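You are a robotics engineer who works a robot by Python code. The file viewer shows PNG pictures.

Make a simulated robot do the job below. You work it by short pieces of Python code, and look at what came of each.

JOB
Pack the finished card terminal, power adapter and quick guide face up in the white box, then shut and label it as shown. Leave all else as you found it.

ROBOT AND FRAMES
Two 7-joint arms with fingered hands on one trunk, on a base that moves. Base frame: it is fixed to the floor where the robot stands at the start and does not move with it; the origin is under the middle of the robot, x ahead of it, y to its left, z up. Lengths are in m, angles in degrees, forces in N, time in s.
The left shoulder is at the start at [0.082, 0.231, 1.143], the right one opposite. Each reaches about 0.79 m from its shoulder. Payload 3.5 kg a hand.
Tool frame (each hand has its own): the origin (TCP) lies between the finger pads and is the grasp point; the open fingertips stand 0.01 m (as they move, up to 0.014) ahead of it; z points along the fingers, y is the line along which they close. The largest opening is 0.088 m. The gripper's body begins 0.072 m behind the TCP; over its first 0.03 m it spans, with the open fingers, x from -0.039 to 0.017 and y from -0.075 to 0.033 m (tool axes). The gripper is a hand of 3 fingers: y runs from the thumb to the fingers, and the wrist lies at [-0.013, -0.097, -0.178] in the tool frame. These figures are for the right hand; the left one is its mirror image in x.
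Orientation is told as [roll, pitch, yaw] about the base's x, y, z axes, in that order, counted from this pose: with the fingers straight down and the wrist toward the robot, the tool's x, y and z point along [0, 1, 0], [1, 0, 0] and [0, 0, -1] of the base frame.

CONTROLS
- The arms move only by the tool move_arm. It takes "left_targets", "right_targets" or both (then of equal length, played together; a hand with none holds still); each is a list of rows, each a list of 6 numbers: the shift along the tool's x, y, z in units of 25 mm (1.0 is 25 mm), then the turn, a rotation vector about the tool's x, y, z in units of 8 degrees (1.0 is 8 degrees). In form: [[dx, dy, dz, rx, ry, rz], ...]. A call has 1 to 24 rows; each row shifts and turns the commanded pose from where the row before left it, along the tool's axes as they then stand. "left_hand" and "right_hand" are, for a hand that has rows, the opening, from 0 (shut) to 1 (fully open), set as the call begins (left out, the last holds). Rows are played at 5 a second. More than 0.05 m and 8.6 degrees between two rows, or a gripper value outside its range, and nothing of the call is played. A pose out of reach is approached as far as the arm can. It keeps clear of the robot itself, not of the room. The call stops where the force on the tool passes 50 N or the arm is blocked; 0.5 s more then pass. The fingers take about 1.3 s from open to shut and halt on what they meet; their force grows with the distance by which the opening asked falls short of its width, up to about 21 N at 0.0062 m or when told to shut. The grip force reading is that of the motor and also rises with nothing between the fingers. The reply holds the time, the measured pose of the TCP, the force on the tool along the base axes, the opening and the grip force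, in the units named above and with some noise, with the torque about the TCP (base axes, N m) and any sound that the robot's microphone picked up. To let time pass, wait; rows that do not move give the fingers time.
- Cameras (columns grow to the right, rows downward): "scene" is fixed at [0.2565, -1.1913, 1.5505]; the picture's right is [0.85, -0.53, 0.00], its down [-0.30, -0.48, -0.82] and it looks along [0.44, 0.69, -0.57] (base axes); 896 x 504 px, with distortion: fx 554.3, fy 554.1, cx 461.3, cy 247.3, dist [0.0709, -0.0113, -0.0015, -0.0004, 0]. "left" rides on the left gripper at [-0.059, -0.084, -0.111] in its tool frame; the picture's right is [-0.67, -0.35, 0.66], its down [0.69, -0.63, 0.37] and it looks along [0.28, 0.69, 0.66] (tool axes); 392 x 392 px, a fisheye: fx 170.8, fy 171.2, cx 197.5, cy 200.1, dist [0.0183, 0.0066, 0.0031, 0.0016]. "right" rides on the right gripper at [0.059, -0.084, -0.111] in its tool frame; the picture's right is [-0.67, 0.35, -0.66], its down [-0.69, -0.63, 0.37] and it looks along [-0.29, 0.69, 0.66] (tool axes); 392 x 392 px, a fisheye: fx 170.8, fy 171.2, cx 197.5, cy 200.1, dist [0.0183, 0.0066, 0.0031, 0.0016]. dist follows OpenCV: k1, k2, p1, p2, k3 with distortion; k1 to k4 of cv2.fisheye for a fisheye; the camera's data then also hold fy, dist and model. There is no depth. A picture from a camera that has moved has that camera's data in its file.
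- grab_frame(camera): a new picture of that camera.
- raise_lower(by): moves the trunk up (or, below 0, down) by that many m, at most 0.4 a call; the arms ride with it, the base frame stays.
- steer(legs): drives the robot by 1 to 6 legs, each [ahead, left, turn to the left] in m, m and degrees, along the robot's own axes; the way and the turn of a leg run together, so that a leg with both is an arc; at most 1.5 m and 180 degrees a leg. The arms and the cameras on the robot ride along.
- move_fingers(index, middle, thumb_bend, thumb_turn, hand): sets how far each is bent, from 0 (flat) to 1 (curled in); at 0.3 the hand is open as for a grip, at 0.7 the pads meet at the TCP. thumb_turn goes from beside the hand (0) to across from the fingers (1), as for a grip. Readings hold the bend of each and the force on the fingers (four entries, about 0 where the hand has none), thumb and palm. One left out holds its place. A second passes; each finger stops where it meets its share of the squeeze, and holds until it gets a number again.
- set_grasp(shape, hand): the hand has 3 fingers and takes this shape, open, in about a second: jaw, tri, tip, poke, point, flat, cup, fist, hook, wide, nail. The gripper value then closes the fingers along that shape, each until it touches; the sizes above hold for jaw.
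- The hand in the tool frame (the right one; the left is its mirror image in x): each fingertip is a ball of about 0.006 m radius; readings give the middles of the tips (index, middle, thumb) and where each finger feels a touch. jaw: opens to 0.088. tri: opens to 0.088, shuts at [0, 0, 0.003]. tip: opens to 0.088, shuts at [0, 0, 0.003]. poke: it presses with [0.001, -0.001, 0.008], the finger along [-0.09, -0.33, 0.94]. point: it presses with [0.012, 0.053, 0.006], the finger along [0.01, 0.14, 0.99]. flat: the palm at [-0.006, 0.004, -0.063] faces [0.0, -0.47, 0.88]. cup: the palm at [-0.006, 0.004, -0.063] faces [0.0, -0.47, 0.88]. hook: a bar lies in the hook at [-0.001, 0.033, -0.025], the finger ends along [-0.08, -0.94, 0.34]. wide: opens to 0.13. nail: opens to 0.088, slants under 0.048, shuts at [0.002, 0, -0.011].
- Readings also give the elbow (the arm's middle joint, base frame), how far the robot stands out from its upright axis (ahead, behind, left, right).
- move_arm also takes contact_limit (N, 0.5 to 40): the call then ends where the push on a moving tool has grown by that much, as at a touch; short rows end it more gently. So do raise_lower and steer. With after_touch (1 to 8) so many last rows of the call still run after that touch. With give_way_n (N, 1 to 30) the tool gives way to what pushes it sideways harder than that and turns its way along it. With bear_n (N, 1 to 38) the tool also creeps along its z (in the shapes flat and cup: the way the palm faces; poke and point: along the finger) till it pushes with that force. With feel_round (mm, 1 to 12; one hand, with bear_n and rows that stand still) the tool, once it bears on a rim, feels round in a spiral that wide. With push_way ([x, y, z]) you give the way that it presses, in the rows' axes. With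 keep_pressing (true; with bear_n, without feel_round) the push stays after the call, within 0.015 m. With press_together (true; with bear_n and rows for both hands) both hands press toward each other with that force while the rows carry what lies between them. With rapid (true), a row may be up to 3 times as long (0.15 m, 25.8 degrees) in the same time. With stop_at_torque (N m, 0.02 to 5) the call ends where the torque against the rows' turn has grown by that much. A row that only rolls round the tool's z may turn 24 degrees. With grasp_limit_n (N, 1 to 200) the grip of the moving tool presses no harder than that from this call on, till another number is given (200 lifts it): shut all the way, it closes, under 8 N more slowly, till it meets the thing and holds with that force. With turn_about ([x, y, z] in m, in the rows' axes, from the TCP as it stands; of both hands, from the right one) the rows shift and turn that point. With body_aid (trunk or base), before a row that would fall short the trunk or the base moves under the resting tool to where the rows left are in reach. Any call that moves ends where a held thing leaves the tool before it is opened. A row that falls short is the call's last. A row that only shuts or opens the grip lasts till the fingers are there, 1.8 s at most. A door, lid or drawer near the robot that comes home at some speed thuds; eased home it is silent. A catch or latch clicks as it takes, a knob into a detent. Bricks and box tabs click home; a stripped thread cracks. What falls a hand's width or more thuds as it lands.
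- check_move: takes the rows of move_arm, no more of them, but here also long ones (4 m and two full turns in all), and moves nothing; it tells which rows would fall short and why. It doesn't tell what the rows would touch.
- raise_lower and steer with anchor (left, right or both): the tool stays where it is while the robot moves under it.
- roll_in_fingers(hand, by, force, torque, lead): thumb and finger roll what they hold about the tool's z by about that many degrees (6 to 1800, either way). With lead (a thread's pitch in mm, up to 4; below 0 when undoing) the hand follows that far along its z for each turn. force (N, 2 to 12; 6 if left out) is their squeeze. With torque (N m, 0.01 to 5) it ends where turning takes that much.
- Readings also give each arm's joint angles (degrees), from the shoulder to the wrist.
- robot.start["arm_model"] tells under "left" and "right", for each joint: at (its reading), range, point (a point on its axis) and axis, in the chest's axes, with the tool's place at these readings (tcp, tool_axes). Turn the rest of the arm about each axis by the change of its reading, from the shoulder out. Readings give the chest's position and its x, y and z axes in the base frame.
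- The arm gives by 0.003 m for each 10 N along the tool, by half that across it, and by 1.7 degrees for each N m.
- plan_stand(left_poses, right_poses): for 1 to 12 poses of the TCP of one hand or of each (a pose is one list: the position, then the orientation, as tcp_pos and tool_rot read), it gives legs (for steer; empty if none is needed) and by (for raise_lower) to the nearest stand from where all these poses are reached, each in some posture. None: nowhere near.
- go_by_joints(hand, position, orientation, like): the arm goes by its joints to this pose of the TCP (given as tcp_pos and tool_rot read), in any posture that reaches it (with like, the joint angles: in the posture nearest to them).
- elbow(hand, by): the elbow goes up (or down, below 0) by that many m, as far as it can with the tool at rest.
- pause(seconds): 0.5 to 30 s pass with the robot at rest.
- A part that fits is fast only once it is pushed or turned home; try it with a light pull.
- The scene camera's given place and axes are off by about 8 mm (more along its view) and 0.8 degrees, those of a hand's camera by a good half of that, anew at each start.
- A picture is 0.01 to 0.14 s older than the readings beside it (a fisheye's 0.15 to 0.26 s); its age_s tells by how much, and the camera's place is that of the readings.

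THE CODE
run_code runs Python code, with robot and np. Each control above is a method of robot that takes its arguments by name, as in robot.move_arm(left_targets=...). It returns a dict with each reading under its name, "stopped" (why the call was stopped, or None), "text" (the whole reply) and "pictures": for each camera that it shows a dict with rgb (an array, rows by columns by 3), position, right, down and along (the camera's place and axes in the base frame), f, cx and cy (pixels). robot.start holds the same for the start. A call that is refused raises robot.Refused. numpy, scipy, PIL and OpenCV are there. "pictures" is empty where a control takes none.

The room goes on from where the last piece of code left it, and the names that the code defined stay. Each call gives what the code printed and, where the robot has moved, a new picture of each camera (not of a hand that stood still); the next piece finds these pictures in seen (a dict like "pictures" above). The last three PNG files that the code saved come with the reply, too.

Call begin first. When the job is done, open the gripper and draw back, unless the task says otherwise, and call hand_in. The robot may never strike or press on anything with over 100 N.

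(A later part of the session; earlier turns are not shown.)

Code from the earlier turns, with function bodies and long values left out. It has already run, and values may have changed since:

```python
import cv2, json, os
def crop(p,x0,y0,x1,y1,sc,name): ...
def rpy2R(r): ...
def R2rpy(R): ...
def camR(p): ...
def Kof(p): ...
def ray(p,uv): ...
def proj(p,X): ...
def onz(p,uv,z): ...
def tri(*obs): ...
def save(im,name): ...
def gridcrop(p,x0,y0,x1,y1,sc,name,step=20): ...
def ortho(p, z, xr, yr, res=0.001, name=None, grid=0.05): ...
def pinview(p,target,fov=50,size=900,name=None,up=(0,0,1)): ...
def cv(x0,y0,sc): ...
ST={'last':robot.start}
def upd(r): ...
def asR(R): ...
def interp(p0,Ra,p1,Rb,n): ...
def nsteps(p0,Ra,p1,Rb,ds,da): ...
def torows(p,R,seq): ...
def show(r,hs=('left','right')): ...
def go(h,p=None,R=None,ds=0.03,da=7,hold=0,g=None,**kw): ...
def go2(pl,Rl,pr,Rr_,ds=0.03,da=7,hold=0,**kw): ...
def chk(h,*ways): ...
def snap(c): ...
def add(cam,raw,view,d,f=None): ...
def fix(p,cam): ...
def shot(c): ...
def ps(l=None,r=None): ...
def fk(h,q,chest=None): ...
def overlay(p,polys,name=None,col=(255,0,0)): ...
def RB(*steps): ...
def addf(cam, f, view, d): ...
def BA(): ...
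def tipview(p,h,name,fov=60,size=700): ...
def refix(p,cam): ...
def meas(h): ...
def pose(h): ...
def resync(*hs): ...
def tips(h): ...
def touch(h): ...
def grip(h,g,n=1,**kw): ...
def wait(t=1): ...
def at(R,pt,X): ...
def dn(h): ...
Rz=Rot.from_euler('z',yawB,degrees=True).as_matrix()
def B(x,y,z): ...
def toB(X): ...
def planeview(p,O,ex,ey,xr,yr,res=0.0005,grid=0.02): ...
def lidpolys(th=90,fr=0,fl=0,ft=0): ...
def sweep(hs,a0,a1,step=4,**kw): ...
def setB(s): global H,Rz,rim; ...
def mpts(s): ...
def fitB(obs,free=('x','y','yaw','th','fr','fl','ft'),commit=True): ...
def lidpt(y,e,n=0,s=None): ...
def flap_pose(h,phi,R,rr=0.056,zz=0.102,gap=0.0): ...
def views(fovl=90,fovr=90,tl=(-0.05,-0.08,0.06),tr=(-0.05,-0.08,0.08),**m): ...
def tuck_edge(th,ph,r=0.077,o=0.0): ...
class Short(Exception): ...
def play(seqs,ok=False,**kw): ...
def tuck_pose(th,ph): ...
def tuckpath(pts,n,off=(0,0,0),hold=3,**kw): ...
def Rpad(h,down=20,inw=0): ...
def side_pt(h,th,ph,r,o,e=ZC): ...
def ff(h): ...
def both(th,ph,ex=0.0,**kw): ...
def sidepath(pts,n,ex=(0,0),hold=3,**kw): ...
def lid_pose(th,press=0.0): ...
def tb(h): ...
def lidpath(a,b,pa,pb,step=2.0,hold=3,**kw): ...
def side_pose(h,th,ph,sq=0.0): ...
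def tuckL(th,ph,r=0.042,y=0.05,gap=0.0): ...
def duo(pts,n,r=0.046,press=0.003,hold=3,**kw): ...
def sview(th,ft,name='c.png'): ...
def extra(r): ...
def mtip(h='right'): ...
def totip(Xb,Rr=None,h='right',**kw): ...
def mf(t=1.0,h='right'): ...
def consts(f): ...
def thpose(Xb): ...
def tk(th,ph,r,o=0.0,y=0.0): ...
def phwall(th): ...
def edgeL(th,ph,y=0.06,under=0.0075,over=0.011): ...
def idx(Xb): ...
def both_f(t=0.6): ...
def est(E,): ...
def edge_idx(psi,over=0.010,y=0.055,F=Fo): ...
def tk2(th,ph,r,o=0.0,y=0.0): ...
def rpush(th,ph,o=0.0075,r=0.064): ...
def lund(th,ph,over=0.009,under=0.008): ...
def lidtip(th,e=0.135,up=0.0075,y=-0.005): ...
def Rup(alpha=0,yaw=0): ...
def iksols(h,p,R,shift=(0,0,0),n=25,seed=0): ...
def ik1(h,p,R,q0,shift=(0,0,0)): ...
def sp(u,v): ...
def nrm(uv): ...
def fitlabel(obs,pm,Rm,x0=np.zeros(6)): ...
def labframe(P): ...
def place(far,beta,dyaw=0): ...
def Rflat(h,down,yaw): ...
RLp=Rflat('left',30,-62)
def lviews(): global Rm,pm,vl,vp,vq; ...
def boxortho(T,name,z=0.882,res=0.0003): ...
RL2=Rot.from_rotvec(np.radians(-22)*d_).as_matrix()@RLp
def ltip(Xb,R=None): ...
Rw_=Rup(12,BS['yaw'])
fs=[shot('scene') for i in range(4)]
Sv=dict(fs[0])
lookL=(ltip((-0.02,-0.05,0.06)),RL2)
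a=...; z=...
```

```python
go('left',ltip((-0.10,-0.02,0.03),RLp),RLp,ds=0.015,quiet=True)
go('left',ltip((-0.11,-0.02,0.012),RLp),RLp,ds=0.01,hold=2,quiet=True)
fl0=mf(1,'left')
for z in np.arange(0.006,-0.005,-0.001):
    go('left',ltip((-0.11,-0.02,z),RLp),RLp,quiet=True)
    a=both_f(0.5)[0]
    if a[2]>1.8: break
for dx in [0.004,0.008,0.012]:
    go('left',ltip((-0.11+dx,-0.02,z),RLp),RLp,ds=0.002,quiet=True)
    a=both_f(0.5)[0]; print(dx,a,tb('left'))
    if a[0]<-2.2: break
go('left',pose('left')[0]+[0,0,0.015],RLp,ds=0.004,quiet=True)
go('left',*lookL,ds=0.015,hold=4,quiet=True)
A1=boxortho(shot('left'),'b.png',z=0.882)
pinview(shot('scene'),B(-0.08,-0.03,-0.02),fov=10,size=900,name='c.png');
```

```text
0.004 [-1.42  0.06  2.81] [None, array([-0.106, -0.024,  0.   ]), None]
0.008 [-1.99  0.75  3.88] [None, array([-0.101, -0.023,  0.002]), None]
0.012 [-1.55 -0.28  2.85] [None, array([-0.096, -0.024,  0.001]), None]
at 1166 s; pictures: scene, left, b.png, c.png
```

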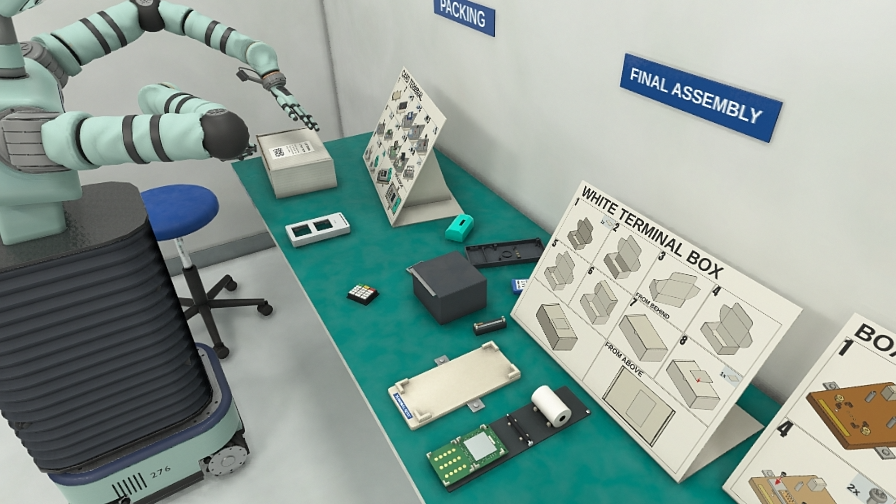

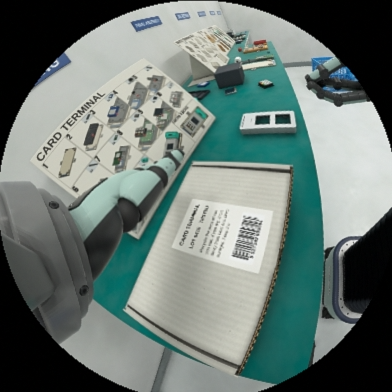

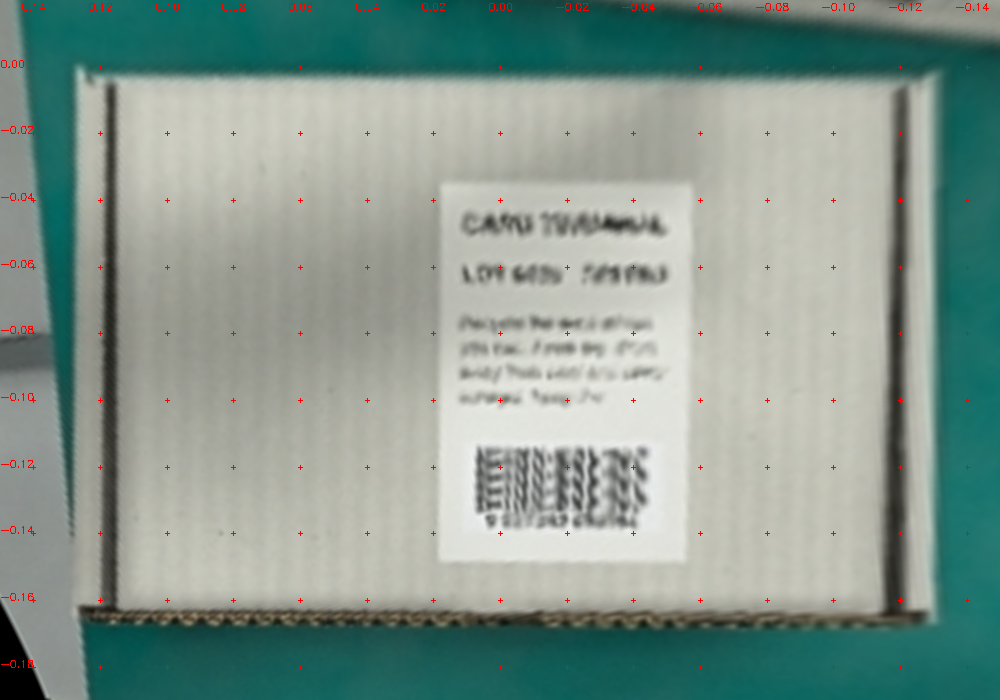

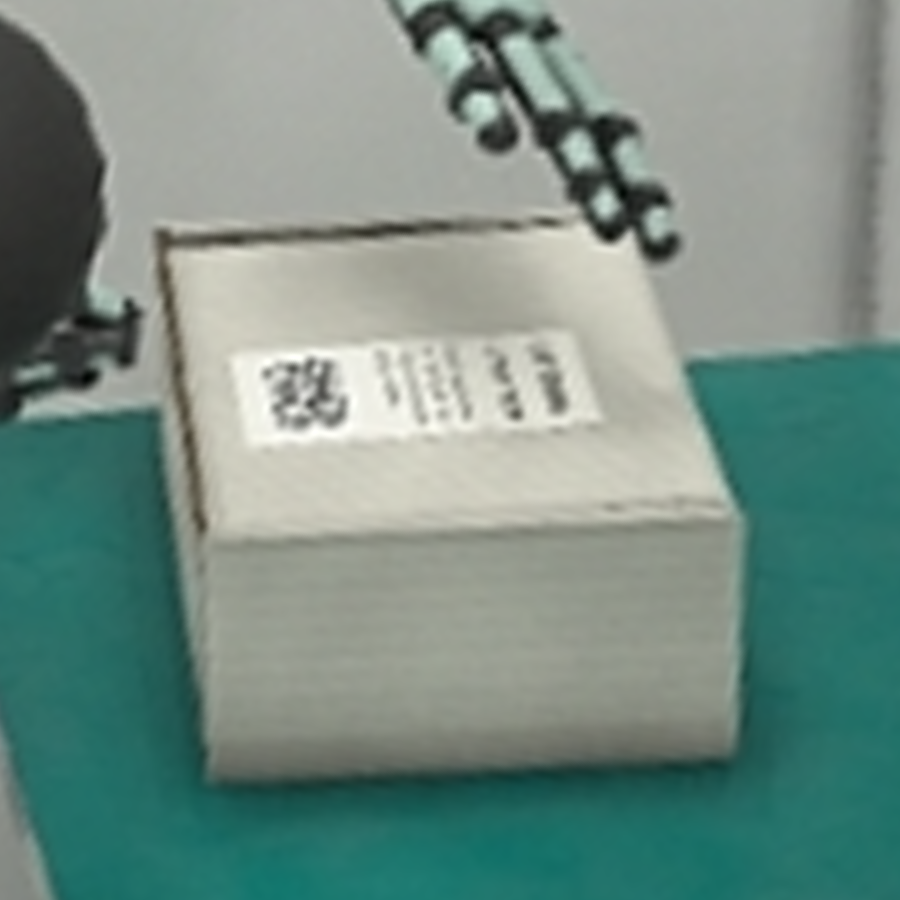

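```python
go('left',ltip((-0.10,-0.02,0.03),RLp),RLp,ds=0.015,quiet=True)
go('left',ltip((-0.10,-0.02,0.012),RLp),RLp,ds=0.01,hold=2,quiet=True)
fl0=mf(1,'left')
for z in np.arange(0.003,-0.007,-0.001):
    go('left',ltip((-0.10,-0.02,z),RLp),RLp,quiet=True)
    a=both_f(0.5)[0]
    if a[2]>7: break
print(z,a,tb('left'))
for dx in [0.0015,0.003,0.0045]:
    go('left',ltip((-0.10+dx,-0.02,z),RLp),RLp,ds=0.002,quiet=True)
    a=both_f(0.5)[0]; print(dx,a,tb('left'))
    if a[0]<-4.5: break
go('left',pose('left')[0]+Rz@np.array([0.002,0,0.018]),RLp,ds=0.004,quiet=True)
go('left',*lookL,ds=0.015,hold=4,quiet=True)
A1=boxortho(shot('left'),'b.png',z=0.882)
pinview(shot('scene'),B(-0.08,-0.03,-0.02),fov=10,size=900,name='c.png');
```

```text
-0.002 [ 0.57 -0.03  7.85] [None, array([-0.098, -0.023,  0.002]), None]
0.0015 [-0.48 -0.01  9.77] [None, array([-0.098, -0.022,  0.003]), None]
0.003 [-2.24  0.58 10.81] [None, array([-0.095, -0.023,  0.001]), None]
0.0045 [-1.29  0.59 11.63] [None, array([-0.092, -0.022,  0.002]), None]
at 1188 s; pictures: scene, b.png, c.png
```

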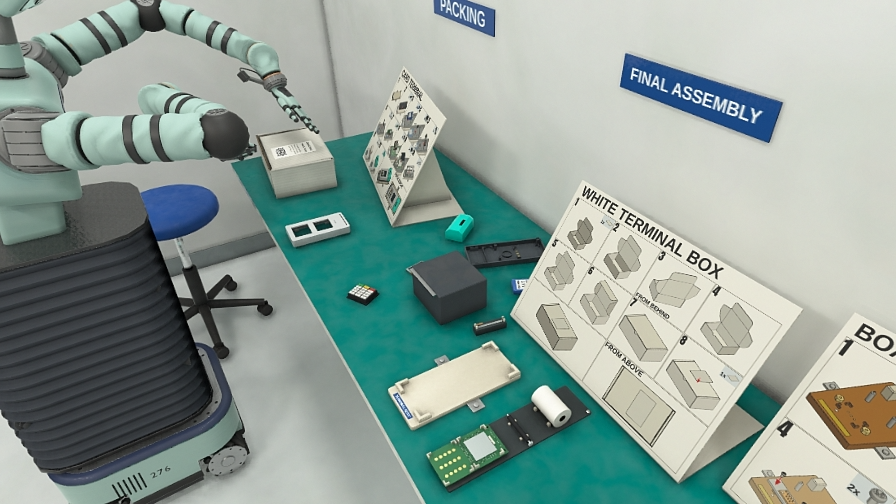

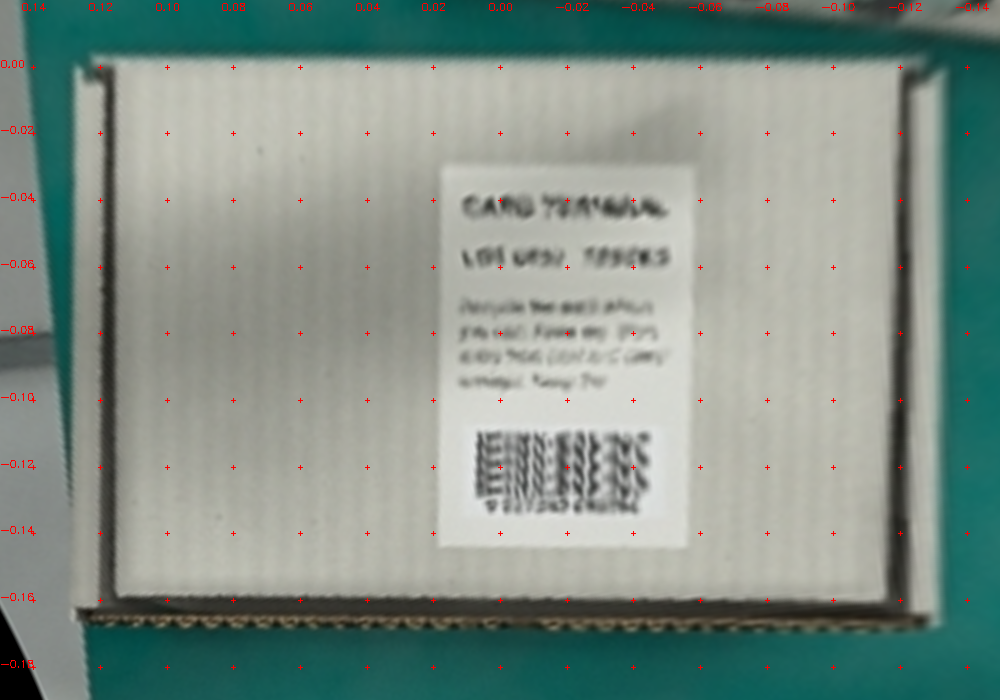

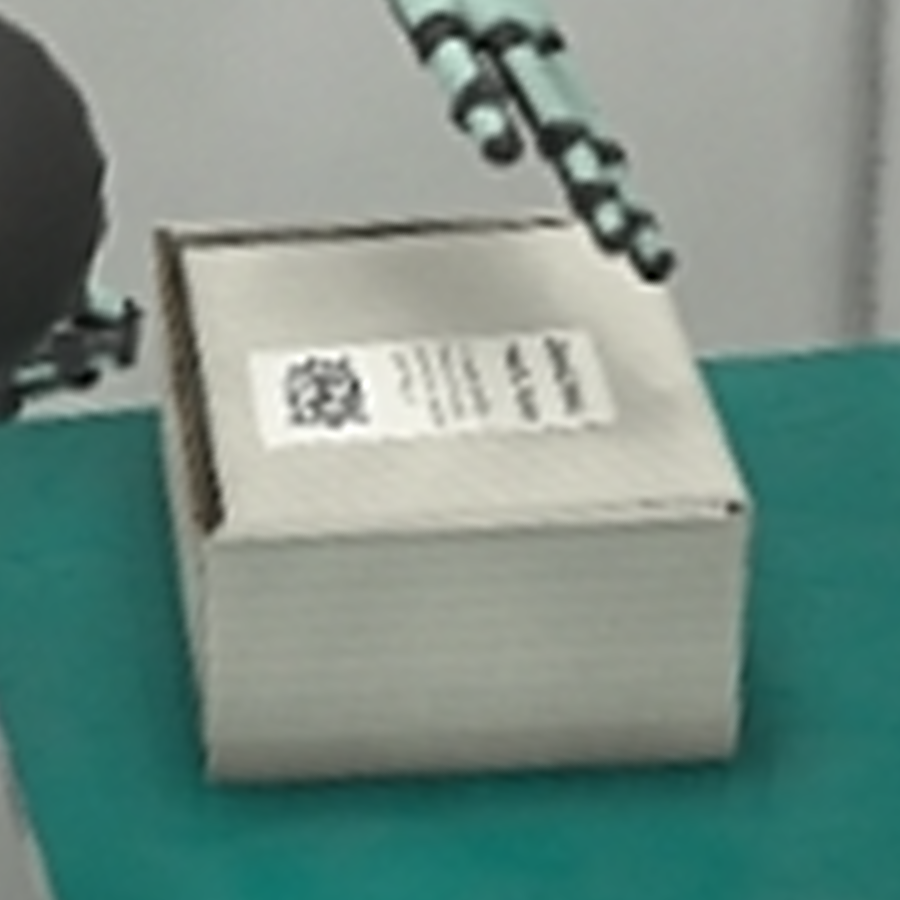

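```python
go('left',ltip((-0.12,0.12,0.15)),RL2,ds=0.025,quiet=True)
go('right',B(-0.20,-0.24,0.14),Rw_,ds=0.02,quiet=True)
grip('right',1.0,2,grasp_limit_n=200)
upd(robot.set_grasp(shape='jaw',hand='left')); wait(1)
r=robot.steer(legs=[[-0.11,-0.03,0]]); upd(r); resync(); print(r['stopped'], r['robot x, y, heading'])
print(pose('left')[0],pose('right')[0], ST['last']['left_finger_gap'],ST['last']['right_finger_gap'])
E0=shot('scene'); mf(30); E1=shot('scene')
st=robot.start['pictures']['scene']['rgb']
save(np.vstack([cv2.resize(st[60:504,200:896],None,fx=1.6,fy=1.6),cv2.resize(E1['rgb'][60:504,200:896],None,fx=1.6,fy=1.6)]),'a.png')
va=pinview(E0,B(-0.08,-0.03,-0.02),fov=10,size=700); vb=pinview(E1,B(-0.08,-0.03,-0.02),fov=10,size=700)
save(np.hstack([va['rgb'],vb['rgb']]),'b.png')
pinview(shot('left'),B(-0.08,0,-0.02),fov=55,size=900,name='c.png');
```

```text
None [-0.0557, 0.2164, -0.0]
[0.4532 0.4492 1.0291] [0.3885 0.0443 1.0217] 0.0801 0.088
at 1231 s; pictures: scene, right, left, a.png, b.png, c.png
```

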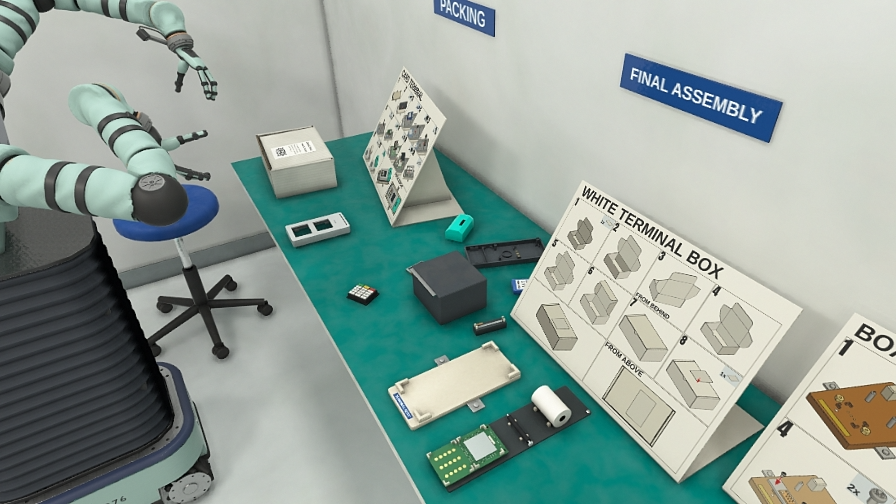

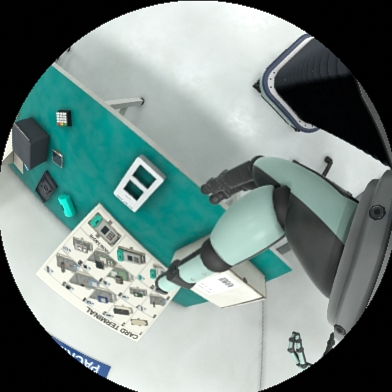

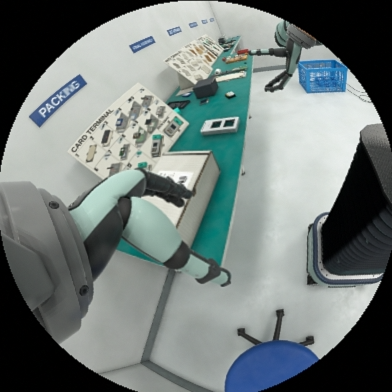

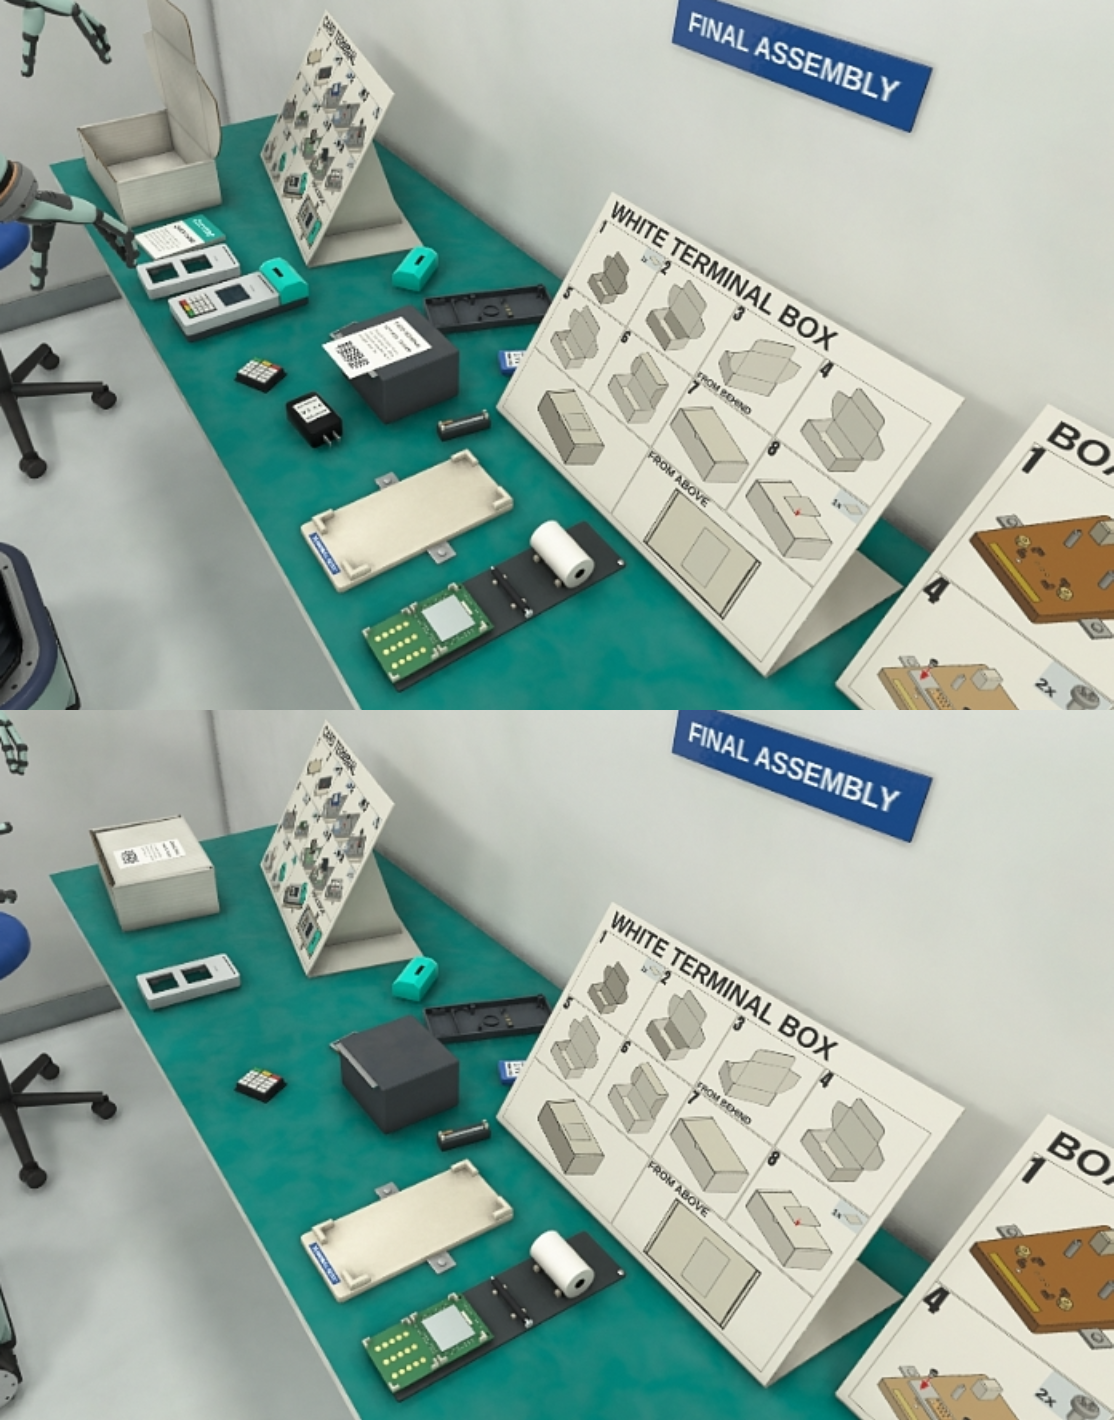

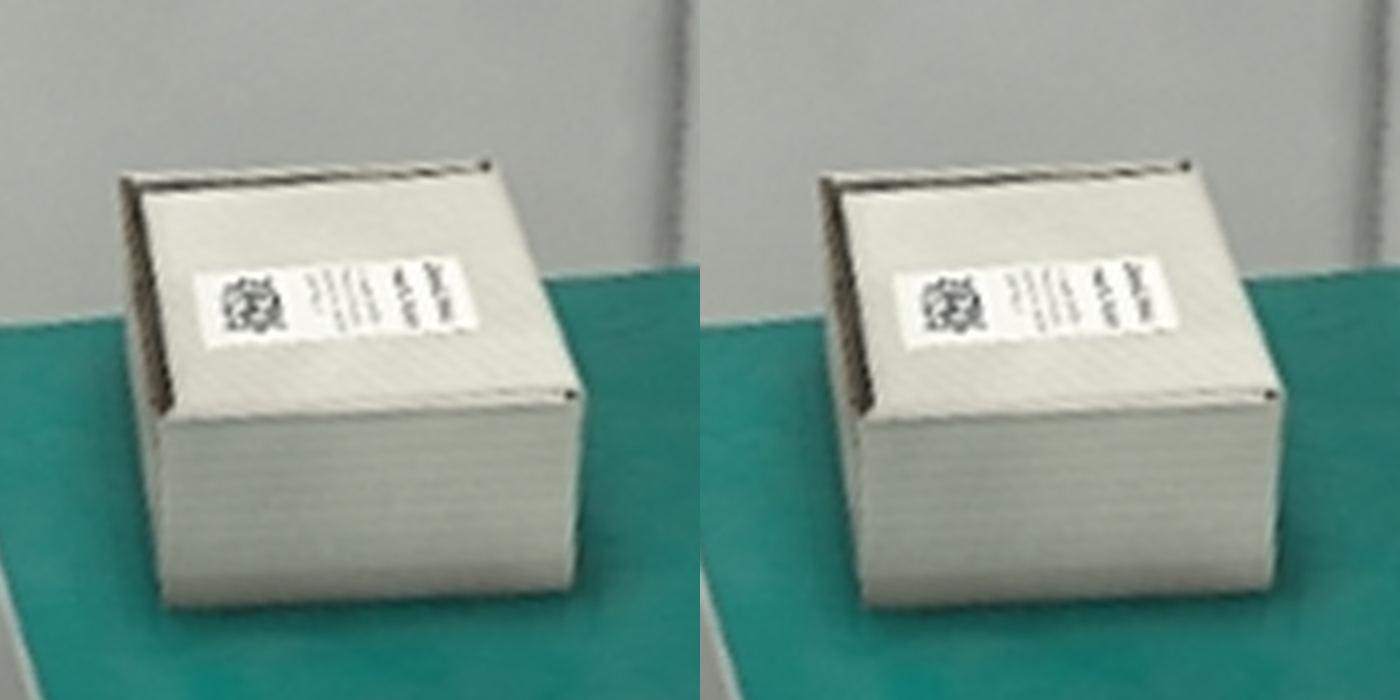

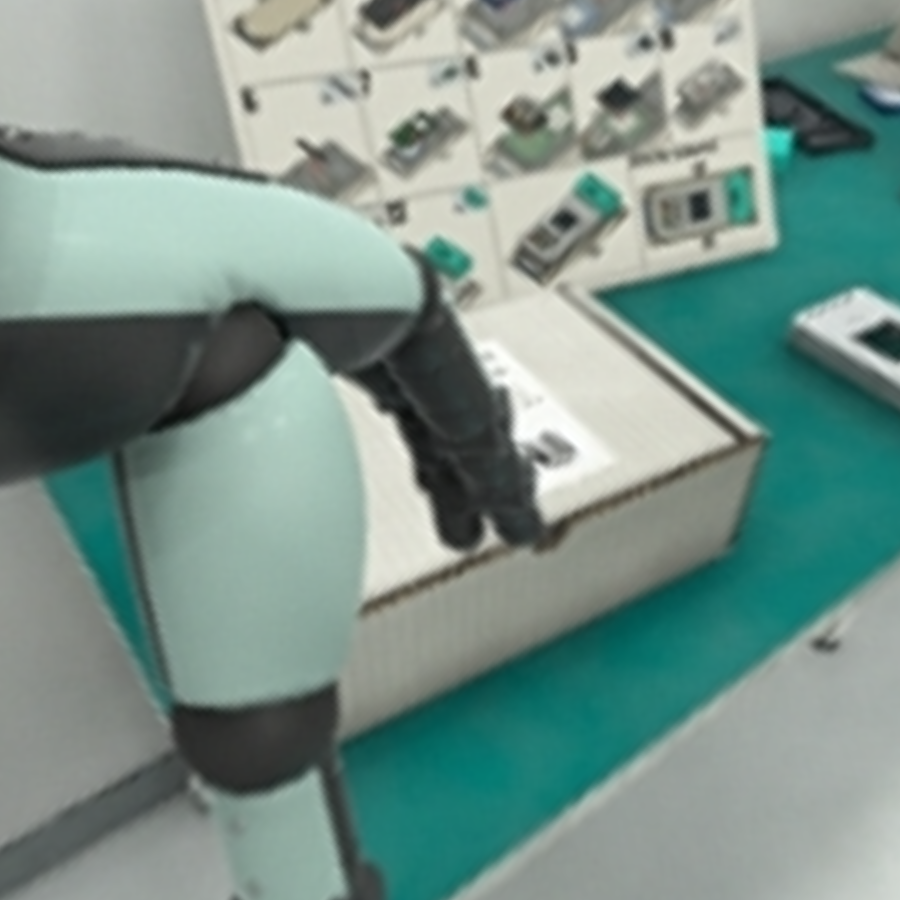

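Request:
hand_in()

```text
Handed in.
```

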